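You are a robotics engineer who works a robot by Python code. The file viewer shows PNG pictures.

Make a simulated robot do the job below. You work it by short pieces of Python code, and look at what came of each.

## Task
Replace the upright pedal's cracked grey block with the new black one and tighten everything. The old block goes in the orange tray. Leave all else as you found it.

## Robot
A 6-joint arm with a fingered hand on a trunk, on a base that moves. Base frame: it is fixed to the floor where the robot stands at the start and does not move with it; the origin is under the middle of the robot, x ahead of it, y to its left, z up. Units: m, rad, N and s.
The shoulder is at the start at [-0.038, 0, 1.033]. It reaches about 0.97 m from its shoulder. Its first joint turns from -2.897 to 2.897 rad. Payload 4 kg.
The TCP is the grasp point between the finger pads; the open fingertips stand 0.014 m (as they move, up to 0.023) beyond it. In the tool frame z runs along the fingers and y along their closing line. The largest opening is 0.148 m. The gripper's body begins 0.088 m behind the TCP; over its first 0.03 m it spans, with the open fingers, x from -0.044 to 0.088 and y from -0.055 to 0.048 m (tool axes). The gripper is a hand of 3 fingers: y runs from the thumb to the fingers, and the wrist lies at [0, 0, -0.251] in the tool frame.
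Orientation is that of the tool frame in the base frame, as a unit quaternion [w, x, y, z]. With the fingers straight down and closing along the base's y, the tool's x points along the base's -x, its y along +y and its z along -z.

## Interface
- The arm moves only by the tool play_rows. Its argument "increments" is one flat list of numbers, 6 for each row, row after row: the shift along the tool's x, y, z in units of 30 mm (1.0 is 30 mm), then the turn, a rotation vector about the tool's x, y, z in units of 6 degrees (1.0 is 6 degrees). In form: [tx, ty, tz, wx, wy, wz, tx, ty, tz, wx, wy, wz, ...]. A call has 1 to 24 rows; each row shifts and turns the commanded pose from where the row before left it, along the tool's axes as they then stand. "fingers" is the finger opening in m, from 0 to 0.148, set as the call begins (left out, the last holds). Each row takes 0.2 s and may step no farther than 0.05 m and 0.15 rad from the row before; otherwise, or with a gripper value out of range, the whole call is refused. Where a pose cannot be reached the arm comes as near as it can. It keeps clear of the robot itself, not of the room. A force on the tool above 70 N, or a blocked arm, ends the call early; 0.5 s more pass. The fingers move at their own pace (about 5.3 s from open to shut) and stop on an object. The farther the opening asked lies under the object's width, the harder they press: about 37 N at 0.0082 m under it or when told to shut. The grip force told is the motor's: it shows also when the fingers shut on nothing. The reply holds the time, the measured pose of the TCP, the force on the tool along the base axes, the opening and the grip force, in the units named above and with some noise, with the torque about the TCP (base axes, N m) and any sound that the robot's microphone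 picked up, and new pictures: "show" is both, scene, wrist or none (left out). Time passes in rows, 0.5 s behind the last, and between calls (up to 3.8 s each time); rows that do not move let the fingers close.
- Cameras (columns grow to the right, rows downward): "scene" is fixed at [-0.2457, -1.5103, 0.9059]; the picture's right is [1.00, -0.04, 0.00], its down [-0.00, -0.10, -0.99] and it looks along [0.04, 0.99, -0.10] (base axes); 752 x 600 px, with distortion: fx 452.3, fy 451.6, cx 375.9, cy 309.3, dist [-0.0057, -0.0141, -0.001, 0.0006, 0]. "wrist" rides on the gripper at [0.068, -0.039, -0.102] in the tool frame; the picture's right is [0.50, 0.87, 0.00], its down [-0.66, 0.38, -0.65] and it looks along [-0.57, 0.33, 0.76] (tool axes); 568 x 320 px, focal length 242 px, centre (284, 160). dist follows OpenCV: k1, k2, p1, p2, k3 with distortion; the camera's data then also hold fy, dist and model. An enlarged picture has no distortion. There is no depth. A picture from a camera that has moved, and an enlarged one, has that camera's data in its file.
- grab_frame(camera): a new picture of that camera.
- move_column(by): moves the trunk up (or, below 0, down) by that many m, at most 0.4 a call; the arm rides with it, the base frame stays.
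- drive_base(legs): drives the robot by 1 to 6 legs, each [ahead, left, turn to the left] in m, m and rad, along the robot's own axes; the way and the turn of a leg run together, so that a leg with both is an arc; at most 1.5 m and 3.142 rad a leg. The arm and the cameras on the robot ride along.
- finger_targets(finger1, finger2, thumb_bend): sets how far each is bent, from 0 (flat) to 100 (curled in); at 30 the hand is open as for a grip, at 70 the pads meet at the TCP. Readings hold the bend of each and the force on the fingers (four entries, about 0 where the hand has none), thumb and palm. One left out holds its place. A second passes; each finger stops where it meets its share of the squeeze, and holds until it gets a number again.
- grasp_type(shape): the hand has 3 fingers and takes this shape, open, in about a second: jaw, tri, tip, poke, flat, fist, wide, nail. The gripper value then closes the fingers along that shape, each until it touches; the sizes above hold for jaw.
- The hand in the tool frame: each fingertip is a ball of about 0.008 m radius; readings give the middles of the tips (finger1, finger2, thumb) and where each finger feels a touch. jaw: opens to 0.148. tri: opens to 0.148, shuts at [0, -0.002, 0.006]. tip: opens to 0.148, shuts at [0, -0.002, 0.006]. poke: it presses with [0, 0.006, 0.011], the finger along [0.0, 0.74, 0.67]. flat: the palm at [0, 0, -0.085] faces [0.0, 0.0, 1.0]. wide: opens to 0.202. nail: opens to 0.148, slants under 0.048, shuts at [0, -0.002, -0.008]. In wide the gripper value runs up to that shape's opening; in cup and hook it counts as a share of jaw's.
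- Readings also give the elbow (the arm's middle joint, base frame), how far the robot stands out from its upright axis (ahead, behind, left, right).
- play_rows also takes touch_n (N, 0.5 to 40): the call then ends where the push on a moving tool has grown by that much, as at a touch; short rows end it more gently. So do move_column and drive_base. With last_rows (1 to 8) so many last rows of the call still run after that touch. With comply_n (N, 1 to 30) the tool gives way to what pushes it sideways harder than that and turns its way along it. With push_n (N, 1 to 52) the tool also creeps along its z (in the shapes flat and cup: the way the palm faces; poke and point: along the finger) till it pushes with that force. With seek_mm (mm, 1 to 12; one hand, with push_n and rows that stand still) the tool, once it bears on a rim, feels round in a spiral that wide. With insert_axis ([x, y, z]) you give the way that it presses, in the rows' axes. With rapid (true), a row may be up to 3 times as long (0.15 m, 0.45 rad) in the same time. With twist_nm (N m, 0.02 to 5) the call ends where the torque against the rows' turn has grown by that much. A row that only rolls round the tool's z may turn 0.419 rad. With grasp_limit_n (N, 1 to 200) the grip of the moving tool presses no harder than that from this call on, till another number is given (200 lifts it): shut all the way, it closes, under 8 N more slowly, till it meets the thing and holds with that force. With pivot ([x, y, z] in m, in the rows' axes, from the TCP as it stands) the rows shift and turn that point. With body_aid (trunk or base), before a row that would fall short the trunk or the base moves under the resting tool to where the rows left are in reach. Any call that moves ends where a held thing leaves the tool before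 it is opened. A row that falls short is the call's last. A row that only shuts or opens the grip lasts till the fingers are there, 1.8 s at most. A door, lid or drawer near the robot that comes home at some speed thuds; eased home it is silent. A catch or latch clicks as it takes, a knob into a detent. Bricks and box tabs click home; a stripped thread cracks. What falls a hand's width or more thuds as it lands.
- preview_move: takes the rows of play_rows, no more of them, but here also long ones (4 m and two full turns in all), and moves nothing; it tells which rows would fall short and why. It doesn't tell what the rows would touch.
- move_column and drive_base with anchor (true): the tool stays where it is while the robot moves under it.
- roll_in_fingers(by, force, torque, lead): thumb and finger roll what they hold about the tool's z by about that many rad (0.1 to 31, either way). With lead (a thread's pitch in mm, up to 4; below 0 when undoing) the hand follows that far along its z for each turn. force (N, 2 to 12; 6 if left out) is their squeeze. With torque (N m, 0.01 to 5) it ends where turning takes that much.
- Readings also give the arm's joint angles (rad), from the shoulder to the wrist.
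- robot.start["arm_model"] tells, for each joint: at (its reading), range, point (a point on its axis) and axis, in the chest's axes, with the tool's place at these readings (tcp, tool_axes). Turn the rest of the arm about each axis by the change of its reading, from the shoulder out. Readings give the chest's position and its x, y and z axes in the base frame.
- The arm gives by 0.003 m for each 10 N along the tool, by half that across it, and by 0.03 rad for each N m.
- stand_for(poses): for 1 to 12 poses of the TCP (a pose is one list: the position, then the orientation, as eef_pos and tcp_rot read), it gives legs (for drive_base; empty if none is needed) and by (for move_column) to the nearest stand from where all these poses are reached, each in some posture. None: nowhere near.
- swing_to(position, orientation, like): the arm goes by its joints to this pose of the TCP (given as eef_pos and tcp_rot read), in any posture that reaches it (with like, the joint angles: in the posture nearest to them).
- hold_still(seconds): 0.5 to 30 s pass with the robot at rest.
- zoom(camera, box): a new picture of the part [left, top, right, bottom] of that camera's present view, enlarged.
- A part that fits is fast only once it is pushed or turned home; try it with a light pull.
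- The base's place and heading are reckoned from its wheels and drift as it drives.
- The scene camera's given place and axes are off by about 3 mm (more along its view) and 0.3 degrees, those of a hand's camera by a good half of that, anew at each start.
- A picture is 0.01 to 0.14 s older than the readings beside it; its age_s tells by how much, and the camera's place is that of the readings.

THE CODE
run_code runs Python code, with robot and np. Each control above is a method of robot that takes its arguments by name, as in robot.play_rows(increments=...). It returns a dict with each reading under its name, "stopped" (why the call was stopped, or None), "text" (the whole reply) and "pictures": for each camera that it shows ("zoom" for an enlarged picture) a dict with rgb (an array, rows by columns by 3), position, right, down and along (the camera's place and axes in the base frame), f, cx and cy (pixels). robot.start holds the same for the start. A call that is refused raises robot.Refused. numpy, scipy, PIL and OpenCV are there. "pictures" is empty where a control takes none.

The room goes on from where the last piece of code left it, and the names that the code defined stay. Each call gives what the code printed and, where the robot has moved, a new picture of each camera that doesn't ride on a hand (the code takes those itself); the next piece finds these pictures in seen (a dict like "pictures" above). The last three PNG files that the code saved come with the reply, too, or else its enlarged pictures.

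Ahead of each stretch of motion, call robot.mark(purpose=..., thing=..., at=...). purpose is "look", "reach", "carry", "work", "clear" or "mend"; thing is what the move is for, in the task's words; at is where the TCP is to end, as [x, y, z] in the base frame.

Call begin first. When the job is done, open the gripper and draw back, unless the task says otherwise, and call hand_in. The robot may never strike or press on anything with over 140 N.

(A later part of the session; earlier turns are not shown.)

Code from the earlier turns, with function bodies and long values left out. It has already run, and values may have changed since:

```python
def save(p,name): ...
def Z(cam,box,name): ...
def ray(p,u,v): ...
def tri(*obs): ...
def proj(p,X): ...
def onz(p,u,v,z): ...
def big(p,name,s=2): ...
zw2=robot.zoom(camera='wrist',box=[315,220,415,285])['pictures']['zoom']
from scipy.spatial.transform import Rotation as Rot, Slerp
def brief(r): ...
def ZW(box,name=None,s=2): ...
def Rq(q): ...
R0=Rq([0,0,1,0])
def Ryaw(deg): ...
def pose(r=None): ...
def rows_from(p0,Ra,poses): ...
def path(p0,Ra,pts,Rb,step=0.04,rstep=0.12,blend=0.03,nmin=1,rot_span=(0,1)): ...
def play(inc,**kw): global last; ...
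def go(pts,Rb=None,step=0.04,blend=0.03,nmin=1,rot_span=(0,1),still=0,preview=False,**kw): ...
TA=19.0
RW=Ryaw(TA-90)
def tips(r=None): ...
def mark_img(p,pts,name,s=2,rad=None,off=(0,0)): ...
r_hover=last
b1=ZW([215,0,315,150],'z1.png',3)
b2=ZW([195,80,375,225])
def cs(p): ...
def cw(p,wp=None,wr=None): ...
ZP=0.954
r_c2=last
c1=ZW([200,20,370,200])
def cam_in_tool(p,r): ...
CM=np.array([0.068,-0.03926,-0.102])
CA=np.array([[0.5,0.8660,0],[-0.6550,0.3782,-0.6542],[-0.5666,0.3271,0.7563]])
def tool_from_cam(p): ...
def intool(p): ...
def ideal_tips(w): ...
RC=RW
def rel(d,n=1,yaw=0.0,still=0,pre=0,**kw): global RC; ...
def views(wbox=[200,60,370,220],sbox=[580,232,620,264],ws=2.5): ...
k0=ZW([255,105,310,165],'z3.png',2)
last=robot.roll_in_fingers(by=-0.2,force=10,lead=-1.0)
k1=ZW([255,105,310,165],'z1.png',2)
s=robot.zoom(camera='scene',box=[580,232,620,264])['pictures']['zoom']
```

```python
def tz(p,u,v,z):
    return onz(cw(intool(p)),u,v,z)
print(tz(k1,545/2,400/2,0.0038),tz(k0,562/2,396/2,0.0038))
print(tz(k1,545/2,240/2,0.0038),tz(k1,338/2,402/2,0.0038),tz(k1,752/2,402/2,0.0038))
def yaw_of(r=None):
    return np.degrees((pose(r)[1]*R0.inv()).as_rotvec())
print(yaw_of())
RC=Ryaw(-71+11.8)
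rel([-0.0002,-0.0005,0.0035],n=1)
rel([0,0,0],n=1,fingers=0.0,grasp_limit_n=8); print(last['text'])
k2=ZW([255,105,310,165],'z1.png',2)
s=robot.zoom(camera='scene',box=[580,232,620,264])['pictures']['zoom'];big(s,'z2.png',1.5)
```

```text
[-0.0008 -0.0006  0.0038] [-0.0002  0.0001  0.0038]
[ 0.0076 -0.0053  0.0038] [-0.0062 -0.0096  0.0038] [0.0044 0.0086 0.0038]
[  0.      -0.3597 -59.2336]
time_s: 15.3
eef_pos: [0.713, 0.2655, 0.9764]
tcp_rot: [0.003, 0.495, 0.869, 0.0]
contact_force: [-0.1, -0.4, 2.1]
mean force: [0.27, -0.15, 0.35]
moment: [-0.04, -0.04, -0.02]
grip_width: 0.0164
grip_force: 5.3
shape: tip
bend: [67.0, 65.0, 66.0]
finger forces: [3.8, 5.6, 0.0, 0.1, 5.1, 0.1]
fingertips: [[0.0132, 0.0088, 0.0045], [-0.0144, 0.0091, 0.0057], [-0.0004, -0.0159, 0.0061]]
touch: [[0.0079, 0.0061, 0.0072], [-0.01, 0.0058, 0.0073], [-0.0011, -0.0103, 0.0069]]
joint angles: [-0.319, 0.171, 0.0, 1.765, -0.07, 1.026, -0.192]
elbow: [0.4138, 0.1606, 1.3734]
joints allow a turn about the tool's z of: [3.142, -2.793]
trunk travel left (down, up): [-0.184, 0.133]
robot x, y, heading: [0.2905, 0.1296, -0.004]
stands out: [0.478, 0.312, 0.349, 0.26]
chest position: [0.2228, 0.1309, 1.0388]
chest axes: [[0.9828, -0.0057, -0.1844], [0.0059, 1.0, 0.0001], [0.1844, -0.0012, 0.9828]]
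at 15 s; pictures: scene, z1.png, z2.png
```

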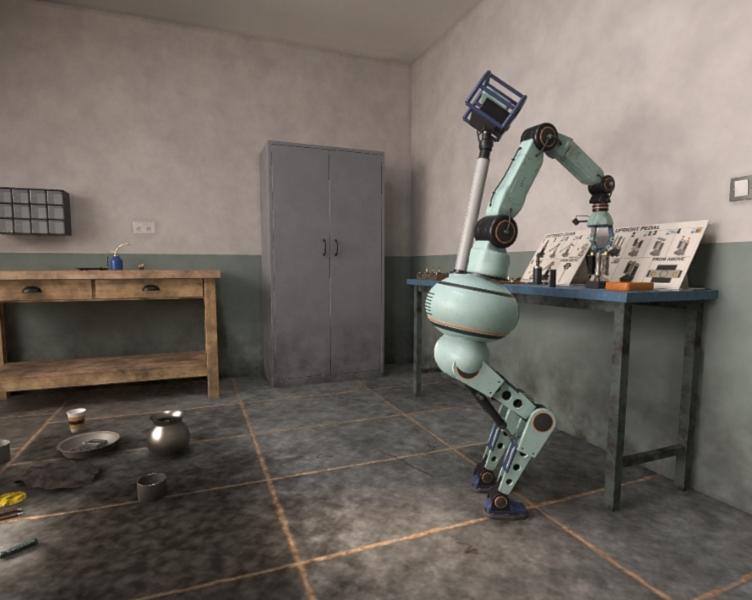

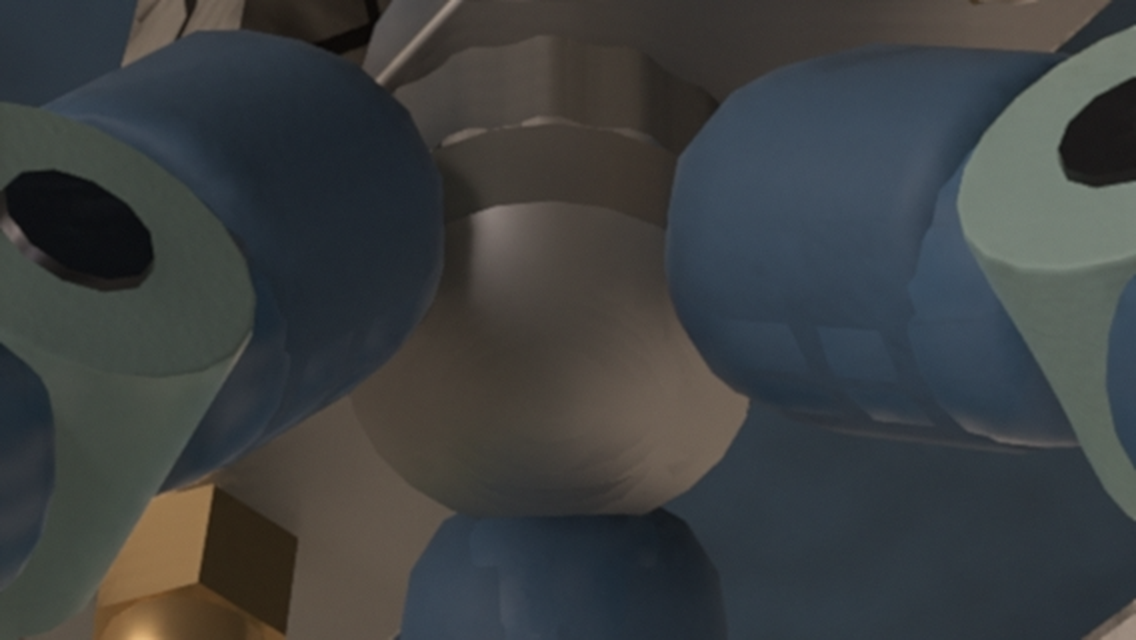

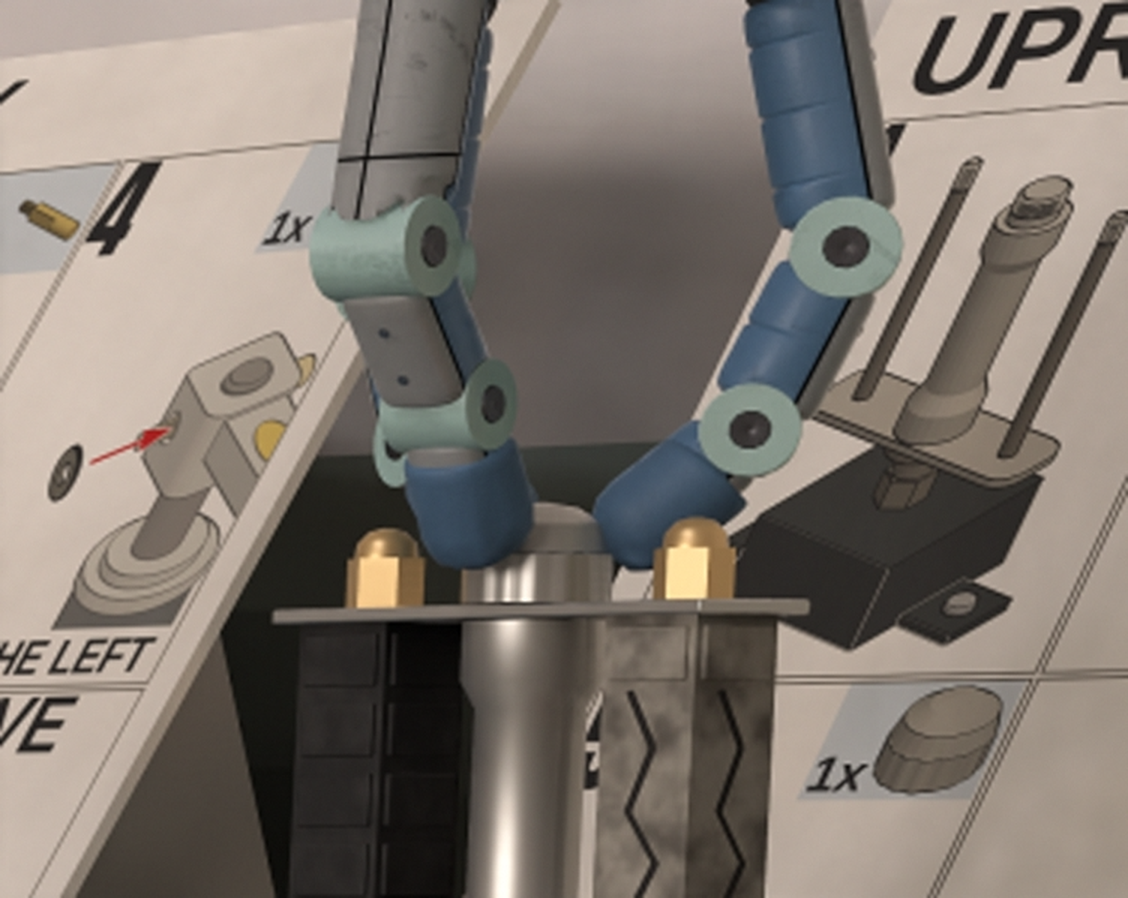

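```python
try:
    rel([0,0,0.0006],n=12,yaw=150,twist_nm=0.2)
except robot.Refused as e:
    print('refused',e); rel([0,0,0.0006],n=19,yaw=150,twist_nm=0.2)
print(last['text']);print(yaw_of())
k3=ZW([255,105,310,165],'z1.png',2)
s=robot.zoom(camera='scene',box=[580,232,620,264])['pictures']['zoom'];big(s,'z2.png',1.5)
```

```text
time_s: 18.2
eef_pos: [0.7156, 0.2622, 0.9769]
tcp_rot: [0.0, 0.714, -0.7, 0.005]
contact_force: [0.0, -2.8, 1.0]
moment: [-0.03, -0.02, -0.03]
grip_width: 0.015
grip_force: 7.9
shape: tip
bend: [66.0, 66.0, 66.0]
finger forces: [6.4, 7.1, 0.1, 0.0, 7.4, 0.0]
fingertips: [[0.0133, 0.0067, 0.0044], [-0.0137, 0.0081, 0.0067], [-0.0004, -0.0159, 0.0061]]
touch: [[0.0094, 0.0056, 0.0075], [-0.0092, 0.0061, 0.0077], [0.0002, -0.011, 0.0076]]
joint angles: [-0.319, 0.171, 0.0, 1.761, -0.075, 1.031, -2.813]
elbow: [0.4138, 0.1606, 1.3734]
joints allow a turn about the tool's z of: [5.76, -0.175]
trunk travel left (down, up): [-0.184, 0.133]
robot x, y, heading: [0.2905, 0.1296, -0.004]
stands out: [0.484, 0.312, 0.348, 0.26]
chest position: [0.2228, 0.1307, 1.0387]
chest axes: [[0.9828, -0.0057, -0.1845], [0.0058, 1.0, 0.0003], [0.1844, -0.0014, 0.9828]]
[-0.6382 -0.     91.1337]
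at 18 s; pictures: scene, z1.png, z2.png
```

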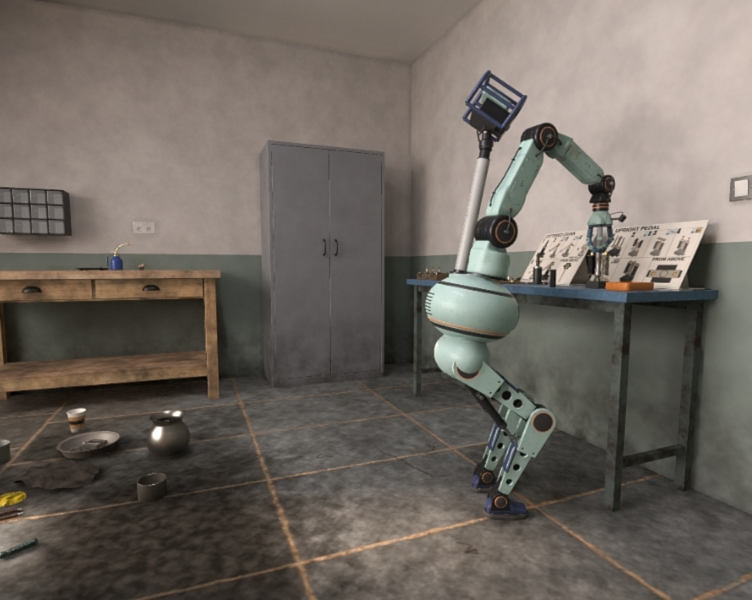

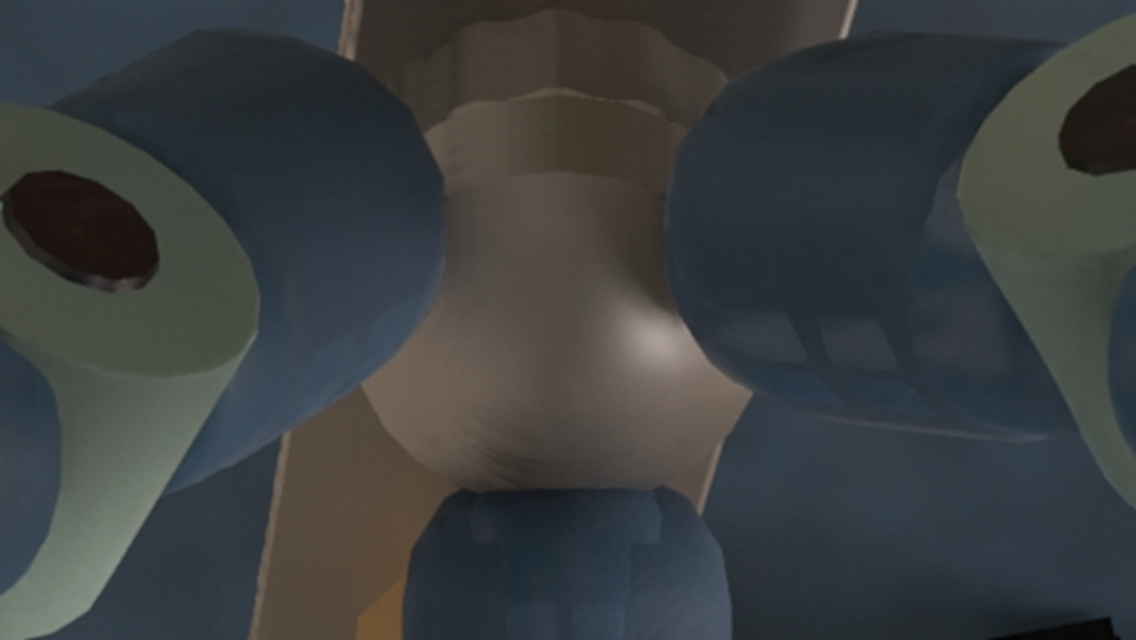

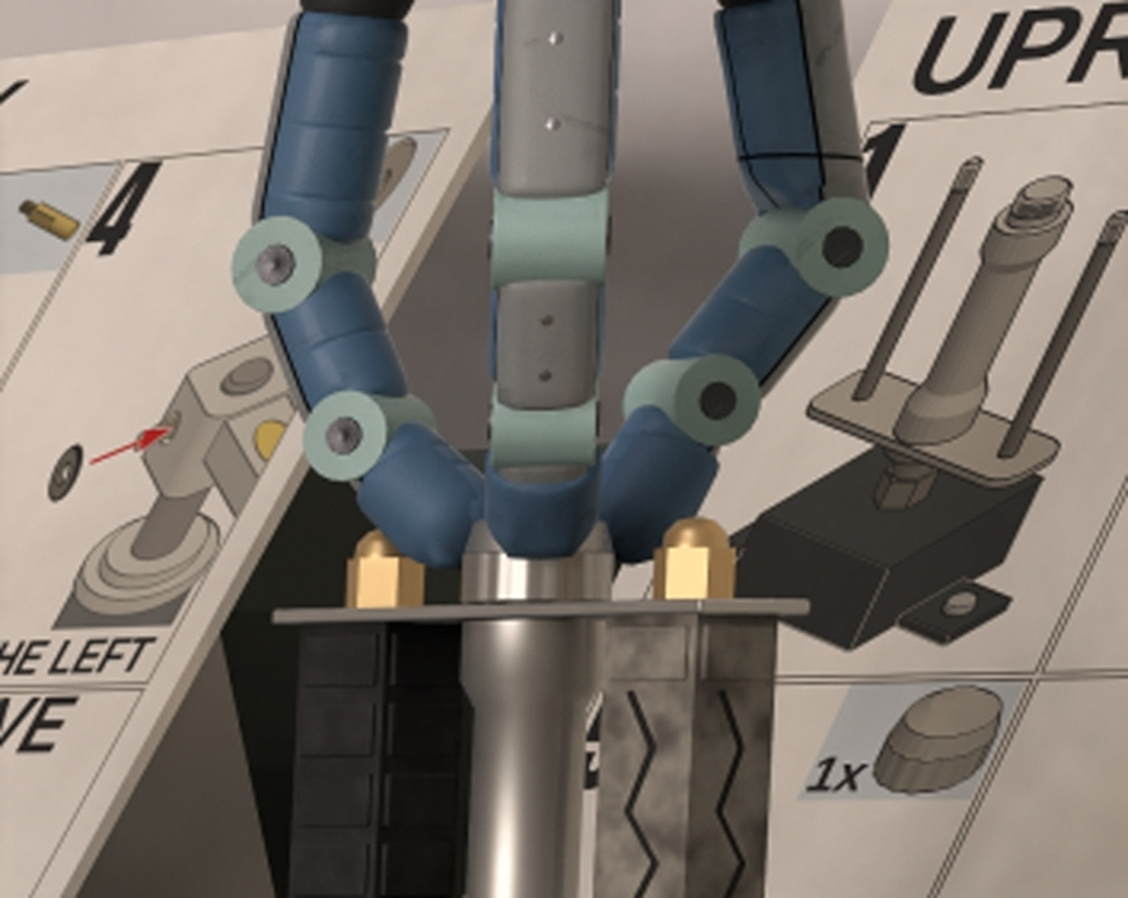

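```python
def seq(steps,**kw):
    """steps: list of (shift in base axes, yaw deg, rows)"""
    global RC
    ps=[];p=np.zeros(3);R=RC
    for d,yaw,n in steps:
        for i in range(n):
            p=p+np.array(d,float)/n;R=Rot.from_euler('z',yaw/n,degrees=True)*R;ps.append((p,R))
    inc=[0.0 if abs(x)<1e-9 else x for x in rows_from(np.zeros(3),RC,ps)]
    r=play(inc,**kw)
    RC=R if not r['stopped'] else Ryaw(cur_yaw())
    return r
def cur_yaw(r=None):
    y=pose(r)[1].apply([0,1,0]);return np.degrees(np.arctan2(y[1],y[0]))-90
def short(r=None):
    r=r or last
    print('t',r['time_s'],'stop',r['stopped'],'pos',r['eef_pos'],'yaw %.1f'%cur_yaw(r),'j7',r['joint angles'][-1],'F',r.get('mean force',r['contact_force']),'M',r['moment'],'w',r['grip_width'],'g',r['grip_force'],r['finger forces'],{k:v for k,v in r.items() if 'sound' in k or 'hear' in k})
O=[0,0,0]
seq([(O,0,1),([0.0003,-0.0007,0.005],0,1),(O,-320,14),([0,0,-0.0055],0,1)],fingers=0.027);short()
seq([(O,0,2),([0,0,0.0009],320,14),([0,0,0.0012],0,1),(O,0,2)],fingers=0.0,grasp_limit_n=8,twist_nm=0.25);short()
def look2(wbox=[255,105,310,165],sbox=[585,240,610,260]):
    k=ZW(wbox,'z1.png',2)
    s=robot.zoom(camera='scene',box=sbox)['pictures']['zoom'];big(s,'z2.png',1.5);return k,s
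k,s=look2()
```

```text
t 22.6 stop None pos [0.7143, 0.2636, 0.9766] yaw -229.3 j7 2.773 F [-0.6, -1.0, 0.4] M [0.0, -0.01, 0.02] w 0.0254 g 0.1 [0.0, 0.0, 0.0, 0.0, 0.0, 0.1] {}
t 27.4 stop None pos [0.7145, 0.2642, 0.977] yaw -269.2 j7 -2.81 F [0.01, 1.13, -1.78] M [-0.01, 0.01, -0.03] w 0.0157 g 9.0 [6.4, 6.1, 0.0, 0.0, 6.1, 0.1] {}
at 27 s; pictures: scene, z1.png, z2.png
```

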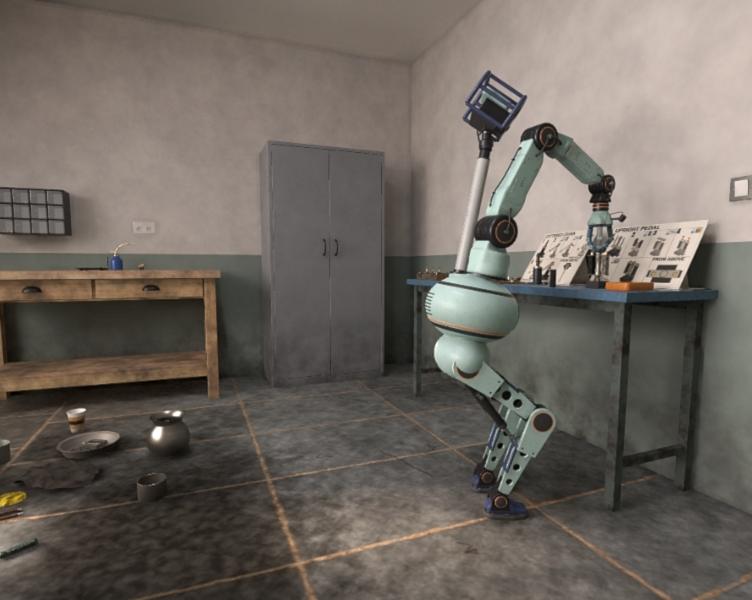

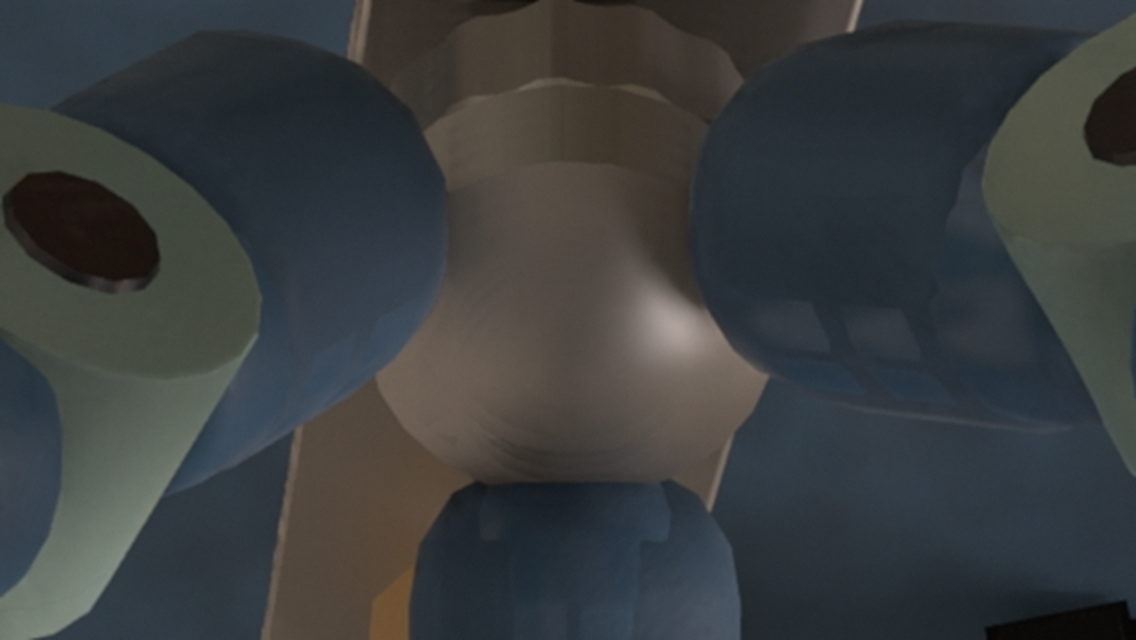

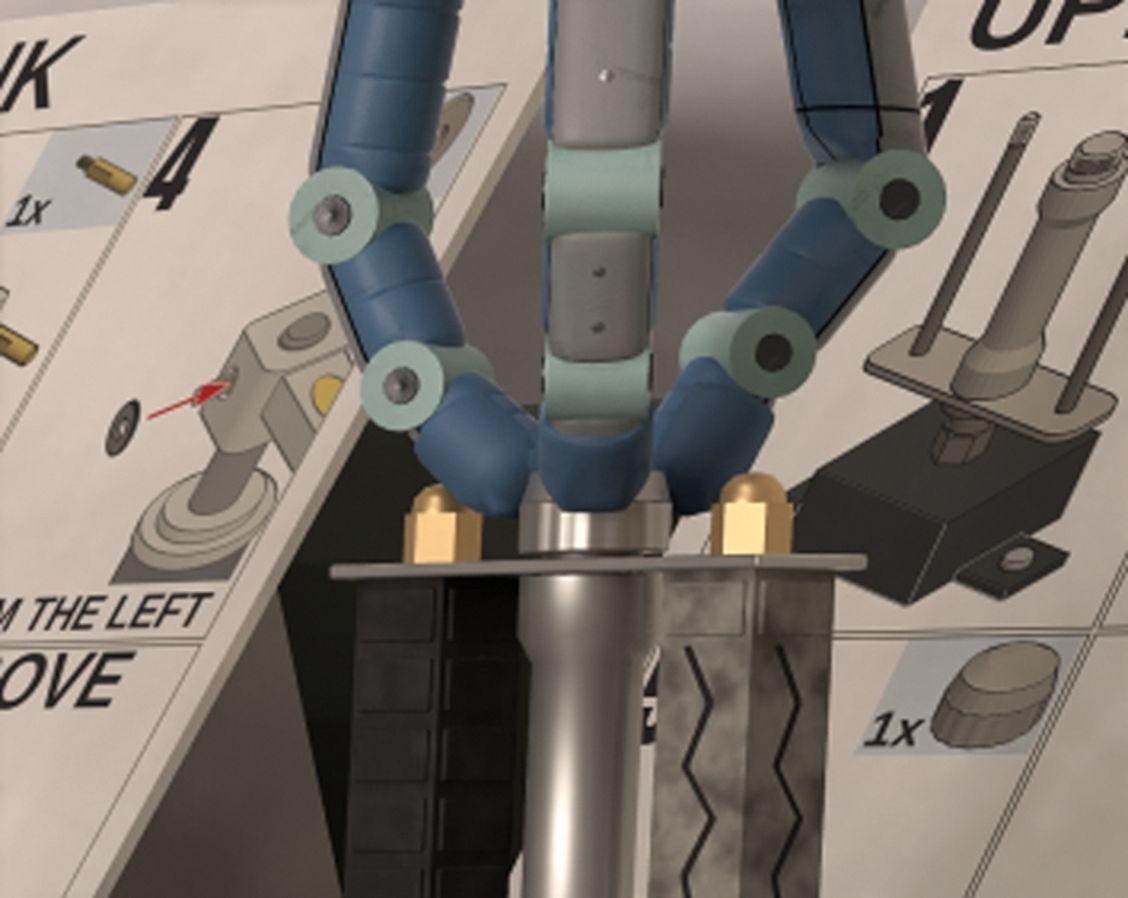

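```python
capturn=162+320
for i in range(2):
    seq([(O,0,1),([0,0,0.003],0,1),(O,-320,14),([0,0,-0.0051 if i==0 else -0.0054],0,1)],fingers=0.027);short()
    if last['stopped']: break
    seq([(O,0,2),([0,0,0.0009],320,14),([0,0,0.0015],0,1),(O,0,2)],fingers=0.0,grasp_limit_n=8,twist_nm=0.25);short();capturn+=320
    if last['stopped'] or last['mean force'][2]>-1.0: break
k,s=look2()
```

```text
t 31.8 stop None pos [0.7148, 0.2635, 0.976] yaw -229.5 j7 2.773 F [-0.6, 0.4, -0.4] M [0.05, 0.01, -0.03] w 0.026 g 0.1 [0.1, 0.0, 0.0, 0.0, 0.1, 0.1] {}
t 36.4 stop None pos [0.7145, 0.2646, 0.9784] yaw -269.4 j7 -2.808 F [0.7, 0.07, -1.84] M [0.0, 0.0, -0.02] w 0.0162 g 8.5 [6.0, 5.4, 0.0, 0.0, 6.6, 0.1] {}
t 40.8 stop None pos [0.7154, 0.2635, 0.9766] yaw -229.5 j7 2.775 F [-0.3, 0.0, 1.2] M [0.0, 0.02, 0.02] w 0.0257 g 0.1 [0.1, 0.0, 0.0, 0.0, 0.0, 0.0] {}
t 45.4 stop None pos [0.7142, 0.2628, 0.9802] yaw -269.4 j7 -2.813 F [0.37, 0.77, -0.03] M [0.03, 0.01, 0.01] w 0.0156 g 7.9 [8.0, 6.1, 0.0, 0.1, 8.0, 0.0] {}
at 45 s; pictures: scene, z1.png, z2.png
```

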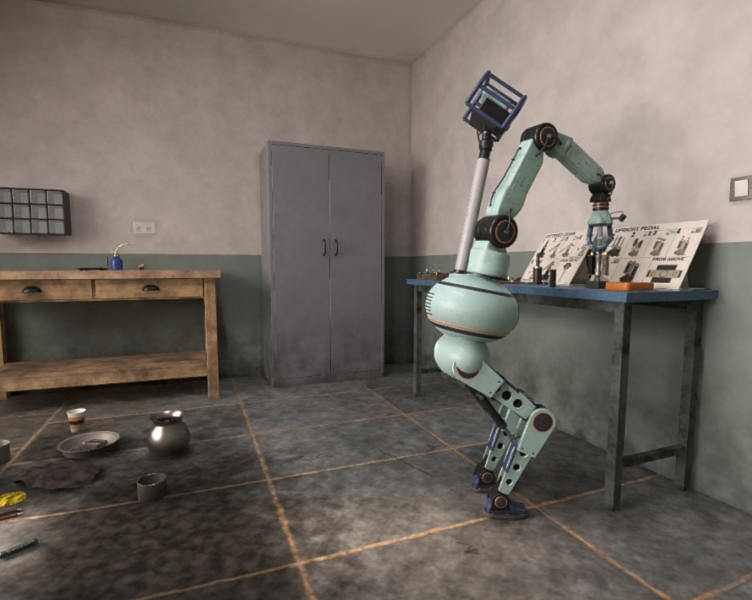

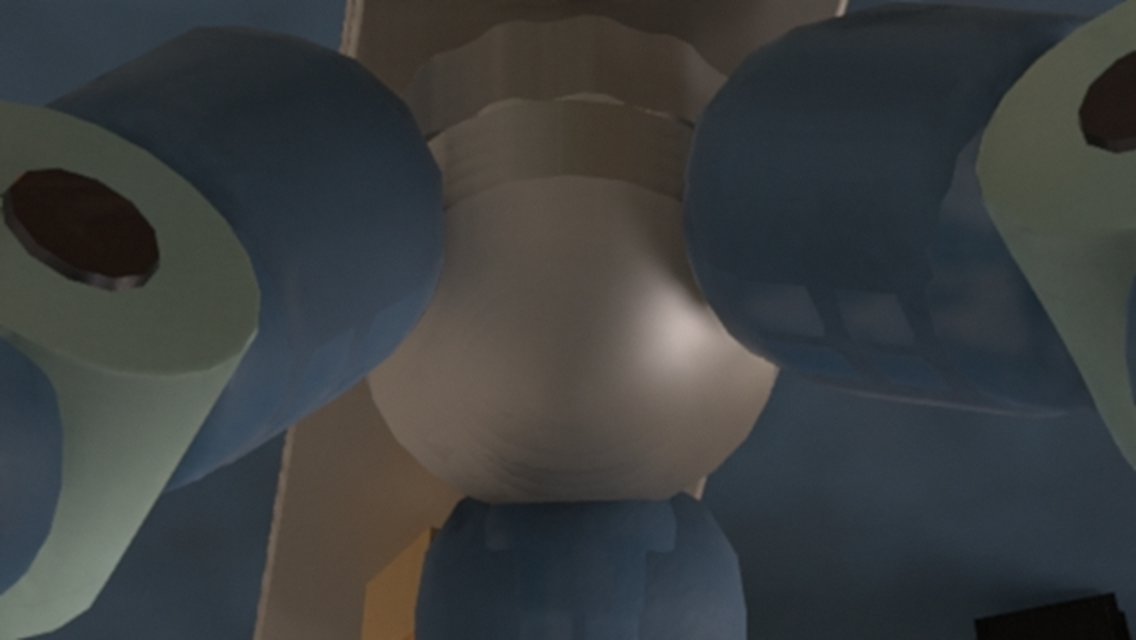

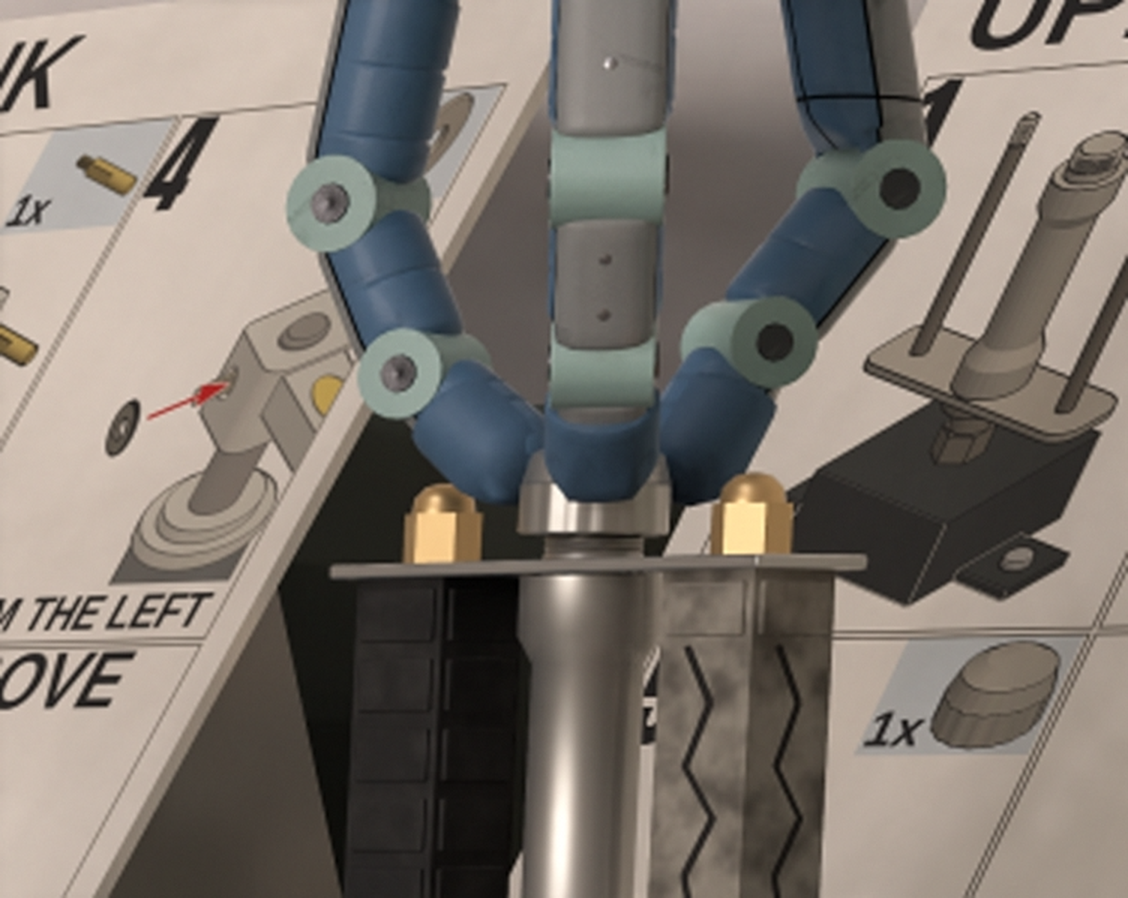

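```python
PED=np.array([0.7144,0.2636]); EA=np.array([np.cos(np.radians(TA)),np.sin(np.radians(TA)),0]); EB=np.array([-EA[1],EA[0],0]); EZ=np.array([0,0,1.0])
def W(a,b,z): return np.r_[PED,0]+a*EA+b*EB+z*EZ
def AB(p): d=np.array(p)-np.r_[PED,0]; return np.array([d@EA,d@EB,d[2]])
def tilt(r=None): return pose(r)[1].apply([0,0,1])[:2]
def mv(pts,yaw=0.0,step=0.035,rstep=20.0,blend=0.03,span=(0,1),still=0,pre=0,p0=None,nmin=1,**kw):
    p0=np.array(last['eef_pos']) if p0 is None else np.array(p0)
    for n in range(nmin,25):
        ps=path(p0,RC,pts,RC,step=step,blend=blend,nmin=n);m=len(ps)
        t=np.clip((np.arange(m+1)/m-span[0])/(span[1]-span[0]),0,1);y=yaw*(0.6*t+0.4*(3*t*t-2*t**3))
        if np.abs(np.diff(y)).max()<=rstep: break
    P=[p0]+[p for p,_ in ps]
    st=[(O,0,1)]*pre+[(P[i+1]-P[i],y[i+1]-y[i],1) for i in range(m)]+[(O,0,1)]*still
    assert len(st)<=24,len(st)
    return seq(st,**kw)
print(tilt()); r_capfree=last; k_capfree=k
robot.mark(purpose='carry',thing="upright pedal's cap",at=list(W(-0.095,0,0.841)))
mv([np.array(last['eef_pos'])+[0,0,0.028],W(-0.095,0,0.99),W(-0.095,0,0.853)],yaw=-161.8,span=(0.1,0.9));short();print(tilt())
e1,se1=views(wbox=[170,30,400,200],sbox=[555,250,620,300],ws=2)
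```

```text
[0. 0.]
Traceback (most recent call last):
  File "code20", line 18, in <module>
    mv([np.array(last['eef_pos'])+[0,0,0.028],W(-0.095,0,0.99),W(-0.095,0,0.853)],yaw=-161.8,span=(0.1,0.9));short();print(tilt())
    ~~^^^^^^^^^^^^^^^^^^^^^^^^^^^^^^^^^^^^^^^^^^^^^^^^^^^^^^^^^^^^^^^^^^^^^^^^^^^^^^^^^^^^^^^^^^^^^^^^^^^^^^
  File "code20", line 15, in mv
    return seq(st,**kw)
  File "code18", line 10, in seq
    r=play(inc,**kw)
  File "code8", line 34, in play
    last=robot.play_rows(increments=inc,**kw); return last
Refused: row 3 steps farther than a row can; nothing moved
at 45 s; pictures: scene
```

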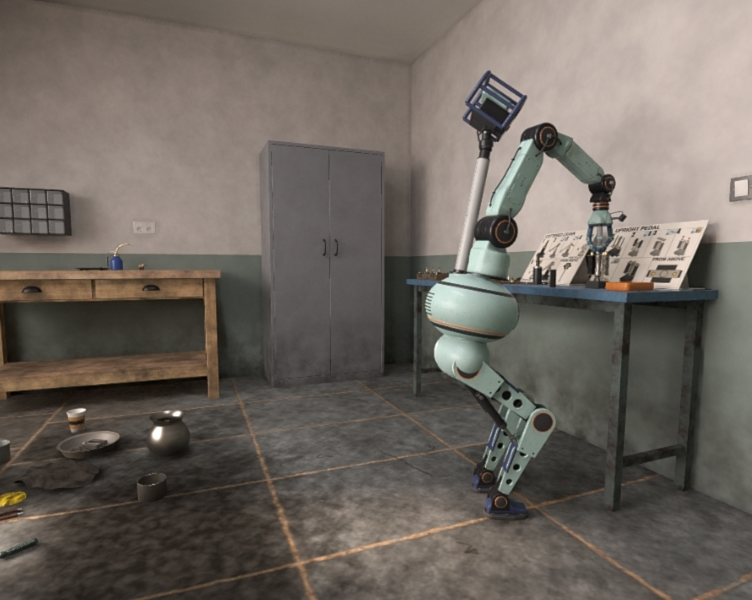

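```python
def mv(pts,yaw=0.0,step=0.035,rstep=8.5,blend=0.03,span=(0,1),still=0,pre=0,p0=None,nmin=1,**kw):
    p0=np.array(last['eef_pos']) if p0 is None else np.array(p0)
    for n in range(nmin,40):
        ps=path(p0,RC,pts,RC,step=step,blend=blend,nmin=n);m=len(ps)
        t=np.clip((np.arange(m+1)/m-span[0])/(span[1]-span[0]),0,1);y=yaw*t
        if np.abs(np.diff(y)).max()<=rstep: break
    P=[p0]+[p for p,_ in ps]
    st=[(O,0,1)]*pre+[(P[i+1]-P[i],y[i+1]-y[i],1) for i in range(m)]+[(O,0,1)]*still
    assert len(st)<=24,len(st)
    return seq(st,**kw)
mv([np.array(last['eef_pos'])+[0,0,0.028],W(-0.095,0,0.99),W(-0.095,0,0.853)],yaw=-161.8,span=(0.05,1));short();print(tilt())
e1,se1=views(wbox=[170,30,400,200],sbox=[555,250,620,300],ws=2)
```

```text
t 50.1 stop None pos [0.6244, 0.2339, 0.8516] yaw -71.2 j7 0.04 F [-0.6, -0.1, 0.1] M [0.01, 0.01, 0.01] w 0.0157 g 5.6 [5.3, 4.9, 0.1, 0.0, 5.8, 0.1] {}
[ 0.0021 -0.004 ]
at 50 s; pictures: scene, z1.png, z2.png
```

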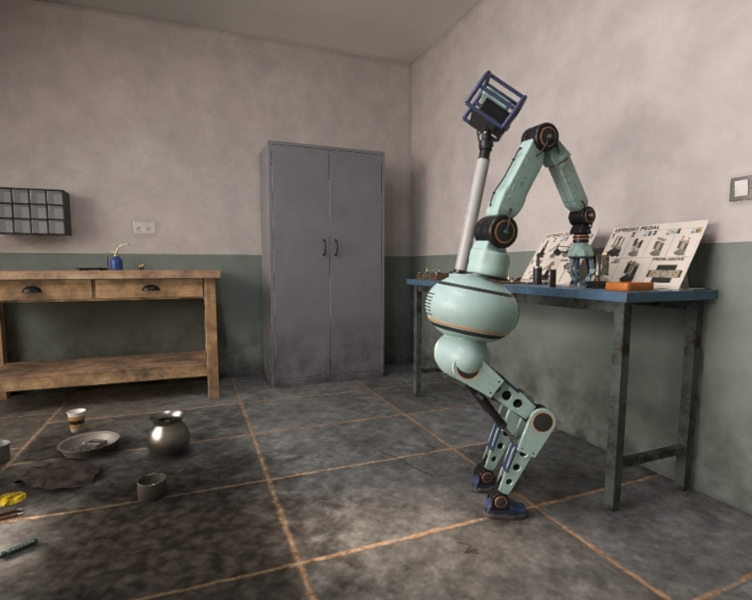

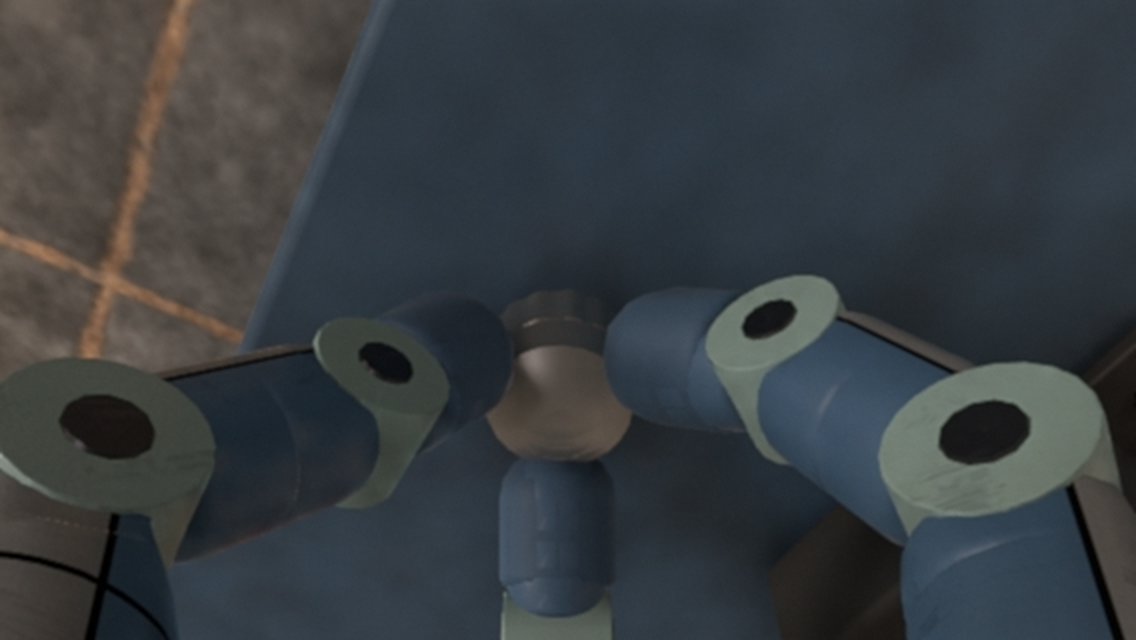

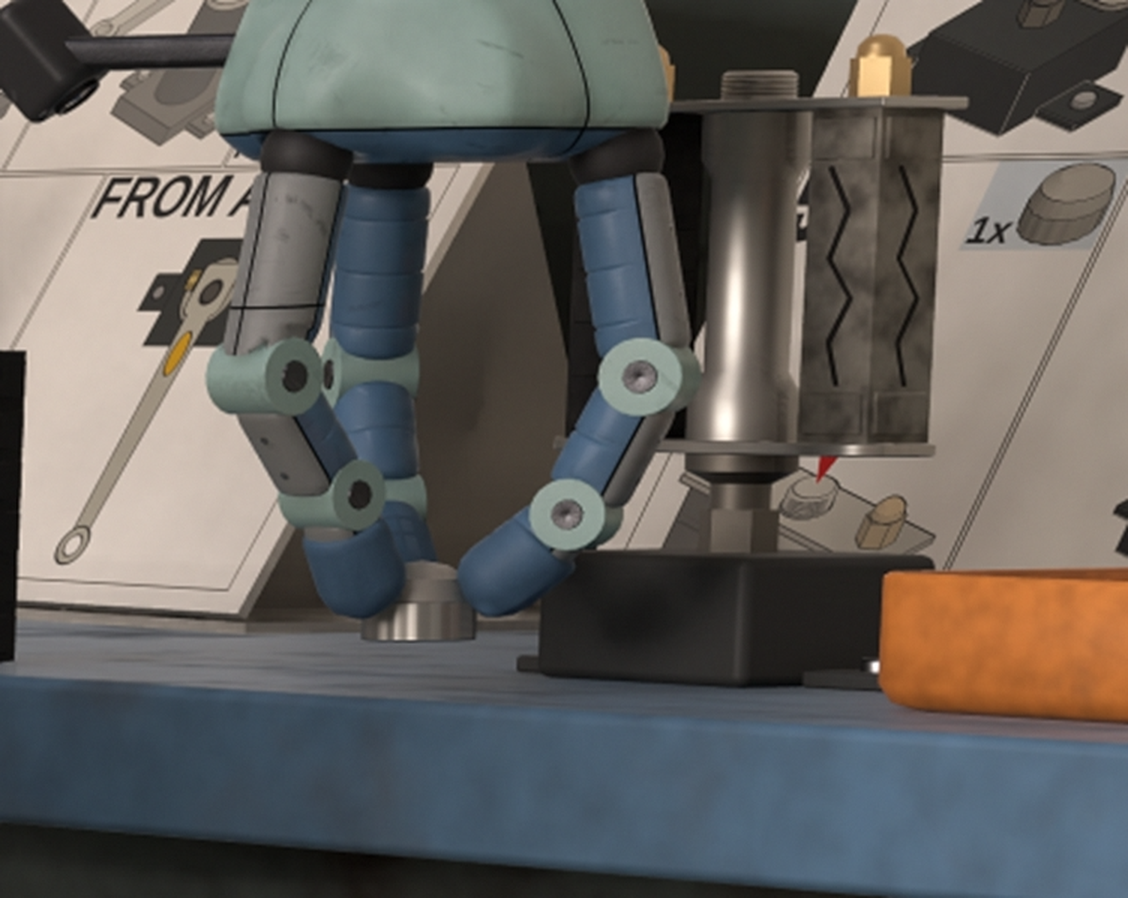

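```python
seq([([0,0,-0.006],0,2),([0,0,-0.010],0,7)],touch_n=1.5);short()
r_cappark=last
assert last['stopped'] and abs(last['eef_pos'][2]-0.840)<0.005
NB=0.0333
robot.mark(purpose='clear',thing="upright pedal's cap",at=list(W(-0.095,0,0.841)))
seq([(O,0,1)],fingers=0.028);short()
kcap=ZW([240,95,325,175],'z3.png',2)
robot.mark(purpose='reach',thing="nut over the cracked grey block",at=list(W(0,-NB,0.971)))
mv([W(-0.095,0,1.0),W(0,-NB,1.01),W(0,-NB,0.988)],yaw=-158,span=(0.15,1));short();print(tilt())
f1,sf1=views(wbox=[225,70,340,180],sbox=[585,236,620,262],ws=2)
```

```text
t 52.2 stop stopped in row 8: the force on the tool changed by as much as was asked; the commanded pose now lies on the row's line, as far along as the tool got pos [0.6236, 0.2336, 0.8404] yaw -71.0 j7 0.044 F [-0.4, 0.2, 0.6] M [0.03, -0.04, 0.01] w 0.0159 g 6.3 [6.4, 5.6, 0.1, 0.0, 6.6, 0.1] {}
t 53.2 stop None pos [0.6236, 0.2337, 0.8402] yaw -71.0 j7 0.044 F [0.26, -0.12, 0.54] M [-0.02, -0.03, 0.01] w 0.0286 g 0.0 [0.0, 0.0, 0.0, 0.0, 0.0, 0.0] {}
t 58.1 stop None pos [0.7254, 0.2301, 0.9893] yaw -229.3 j7 2.684 F [0.9, -0.1, 1.0] M [-0.02, 0.01, 0.0] w 0.0283 g 0.0 [0.1, 0.0, 0.1, 0.0, 0.1, 0.0] {}
[0.0045 0.0001]
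at 58 s; pictures: scene, z3.png, z1.png, z2.png
```

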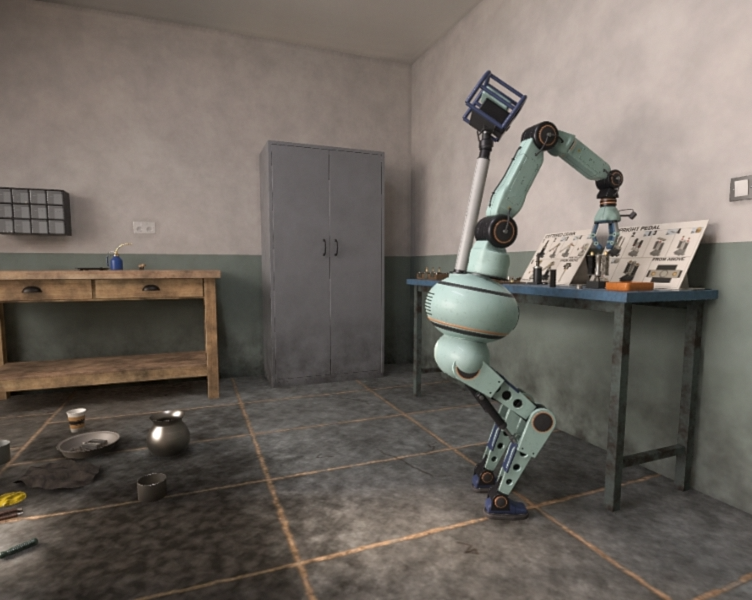

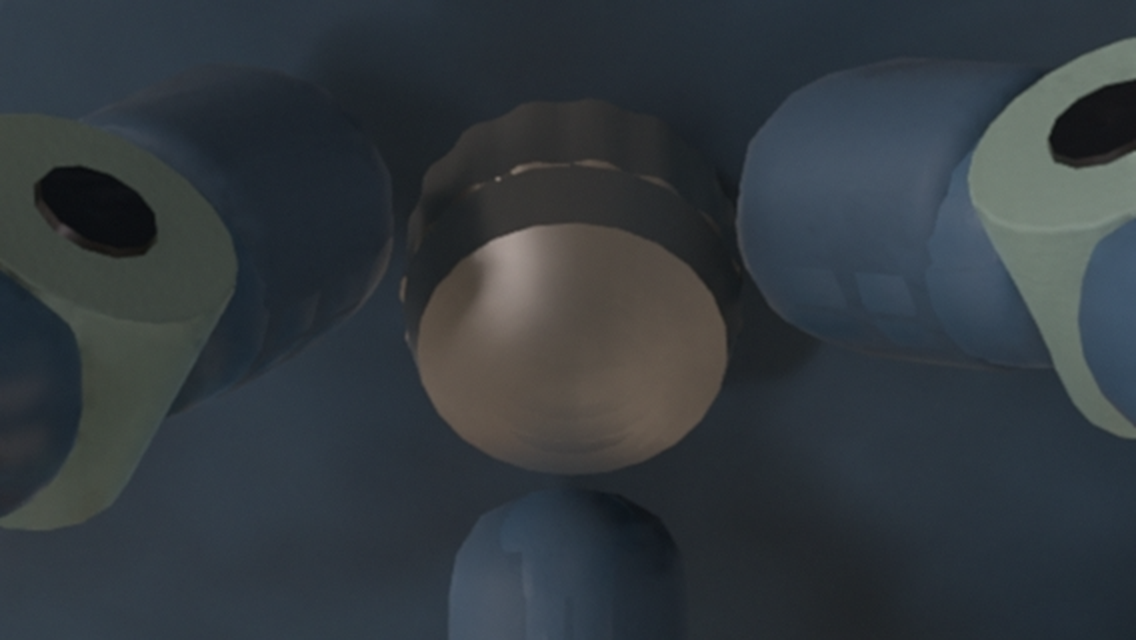

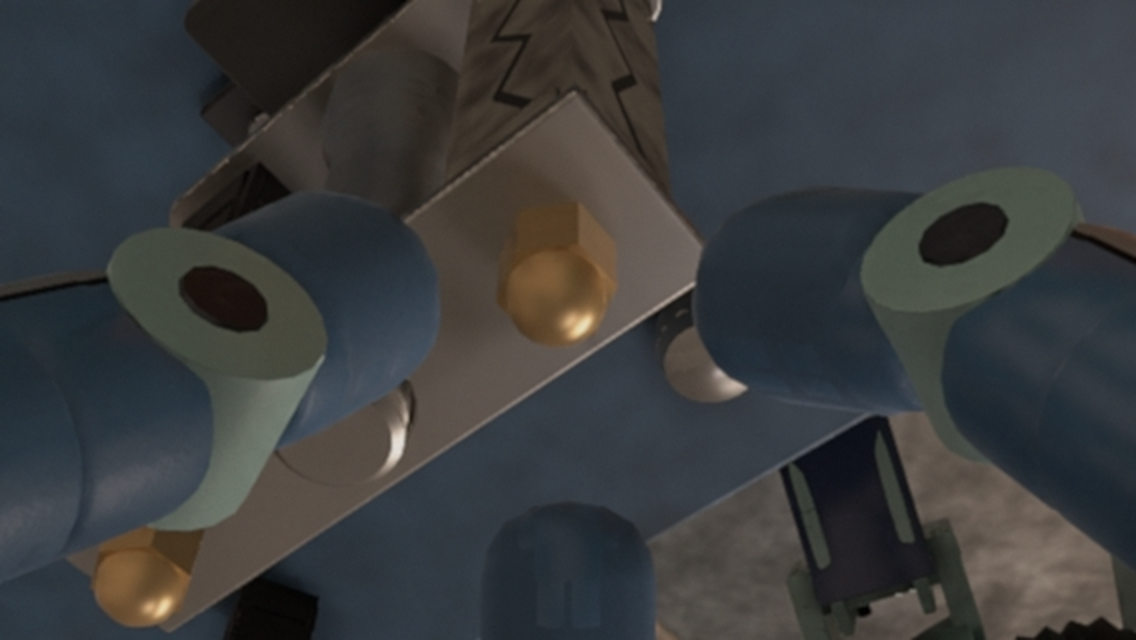

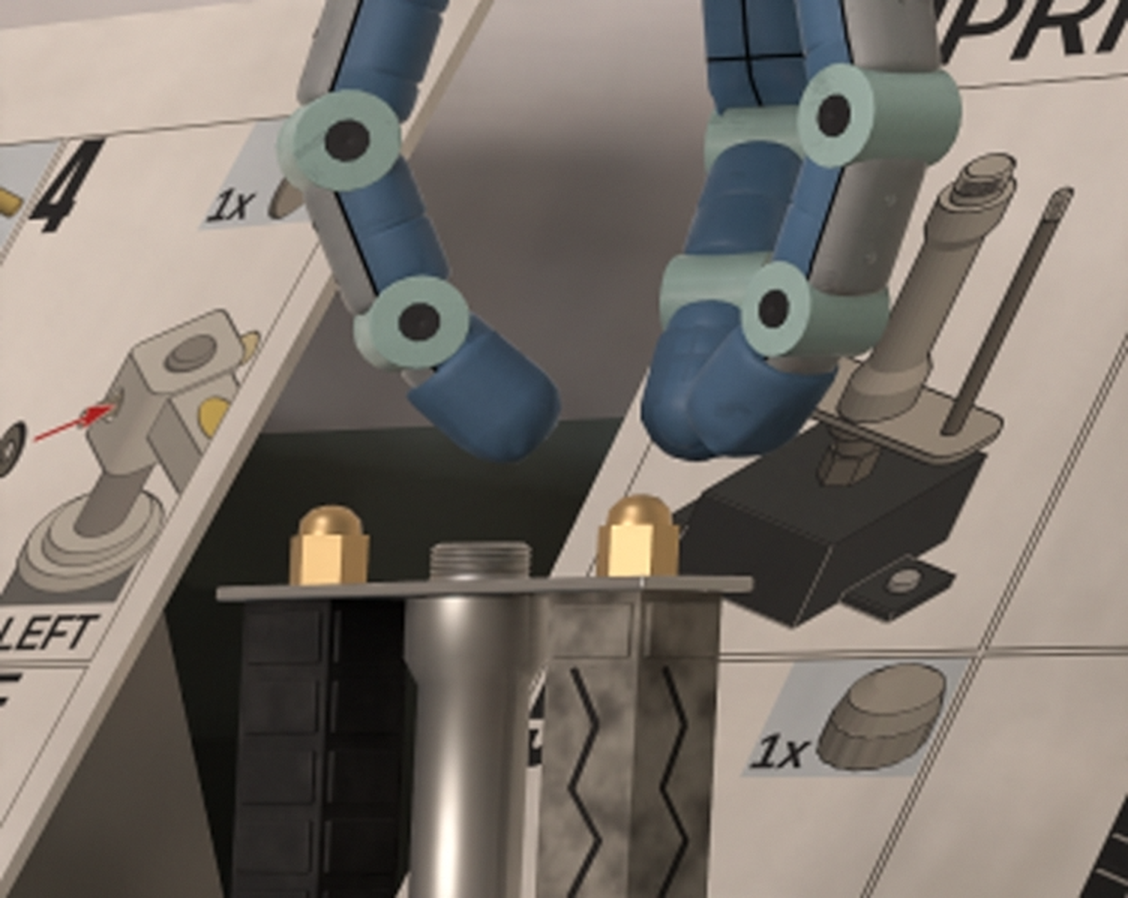

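```python
t=tz(f1,557/2,295/2,0.026);d=RC.apply([t[0],t[1],0]);print(t,d)
seq([(d+[0,0,-0.008],0,1),([0,0,-0.0108],0,3)],fingers=0.019,touch_n=4);short()
f2,sf2=look2()
import shutil;shutil.copy('z2.png','z3.png')
assert not last['stopped']
robot.mark(purpose='work',thing="nut over the cracked grey block",at=list(W(0,-NB,0.975)))
seq([(O,0,4),(O,20,2),([0,0,0.0001],30,2)],fingers=0.0,grasp_limit_n=12,twist_nm=0.5);print(last['text'])
f3,sf3=look2();big(f2,'z3.png')
```

```text
[-0.0008 -0.0007  0.026 ] [-0.      0.0011  0.    ]
t 59.4 stop None pos [0.7257, 0.2327, 0.9691] yaw -229.1 j7 2.686 F [-0.8, 0.6, 0.1] M [-0.02, 0.0, 0.01] w 0.0183 g 0.1 [0.0, 0.1, 0.1, 0.1, 0.0, 0.0] {}
time_s: 62.0
eef_pos: [0.7261, 0.2325, 0.9695]
tcp_rot: [0.0, 1.0, 0.009, 0.003]
contact_force: [0.7, -2.5, 1.9]
moment: [-0.02, 0.01, 0.01]
grip_width: 0.0085
grip_force: 11.9
shape: tip
bend: [69.0, 69.0, 68.0]
finger forces: [10.8, 10.9, 0.0, 0.0, 8.4, 0.0]
fingertips: [[0.0089, 0.006, 0.0065], [-0.009, 0.0048, 0.0054], [-0.0001, -0.0101, 0.0051]]
touch: [[0.0051, 0.0027, 0.0073], [-0.0052, 0.0036, 0.0074], [0.0005, -0.0044, 0.006]]
joint angles: [-0.241, 0.182, 0.0, 1.759, -0.052, 1.014, 1.812]
elbow: [0.4193, 0.1546, 1.3692]
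joints allow a turn about the tool's z of: [1.047, -4.712]
trunk travel left (down, up): [-0.184, 0.133]
robot x, y, heading: [0.2905, 0.1296, -0.004]
stands out: [0.527, 0.312, 0.348, 0.26]
chest position: [0.2227, 0.1307, 1.0388]
chest axes: [[0.9828, -0.0058, -0.1843], [0.0059, 1.0, 0.0003], [0.1843, -0.0014, 0.9829]]
at 62 s; pictures: scene, z1.png, z2.png, z3.png
```

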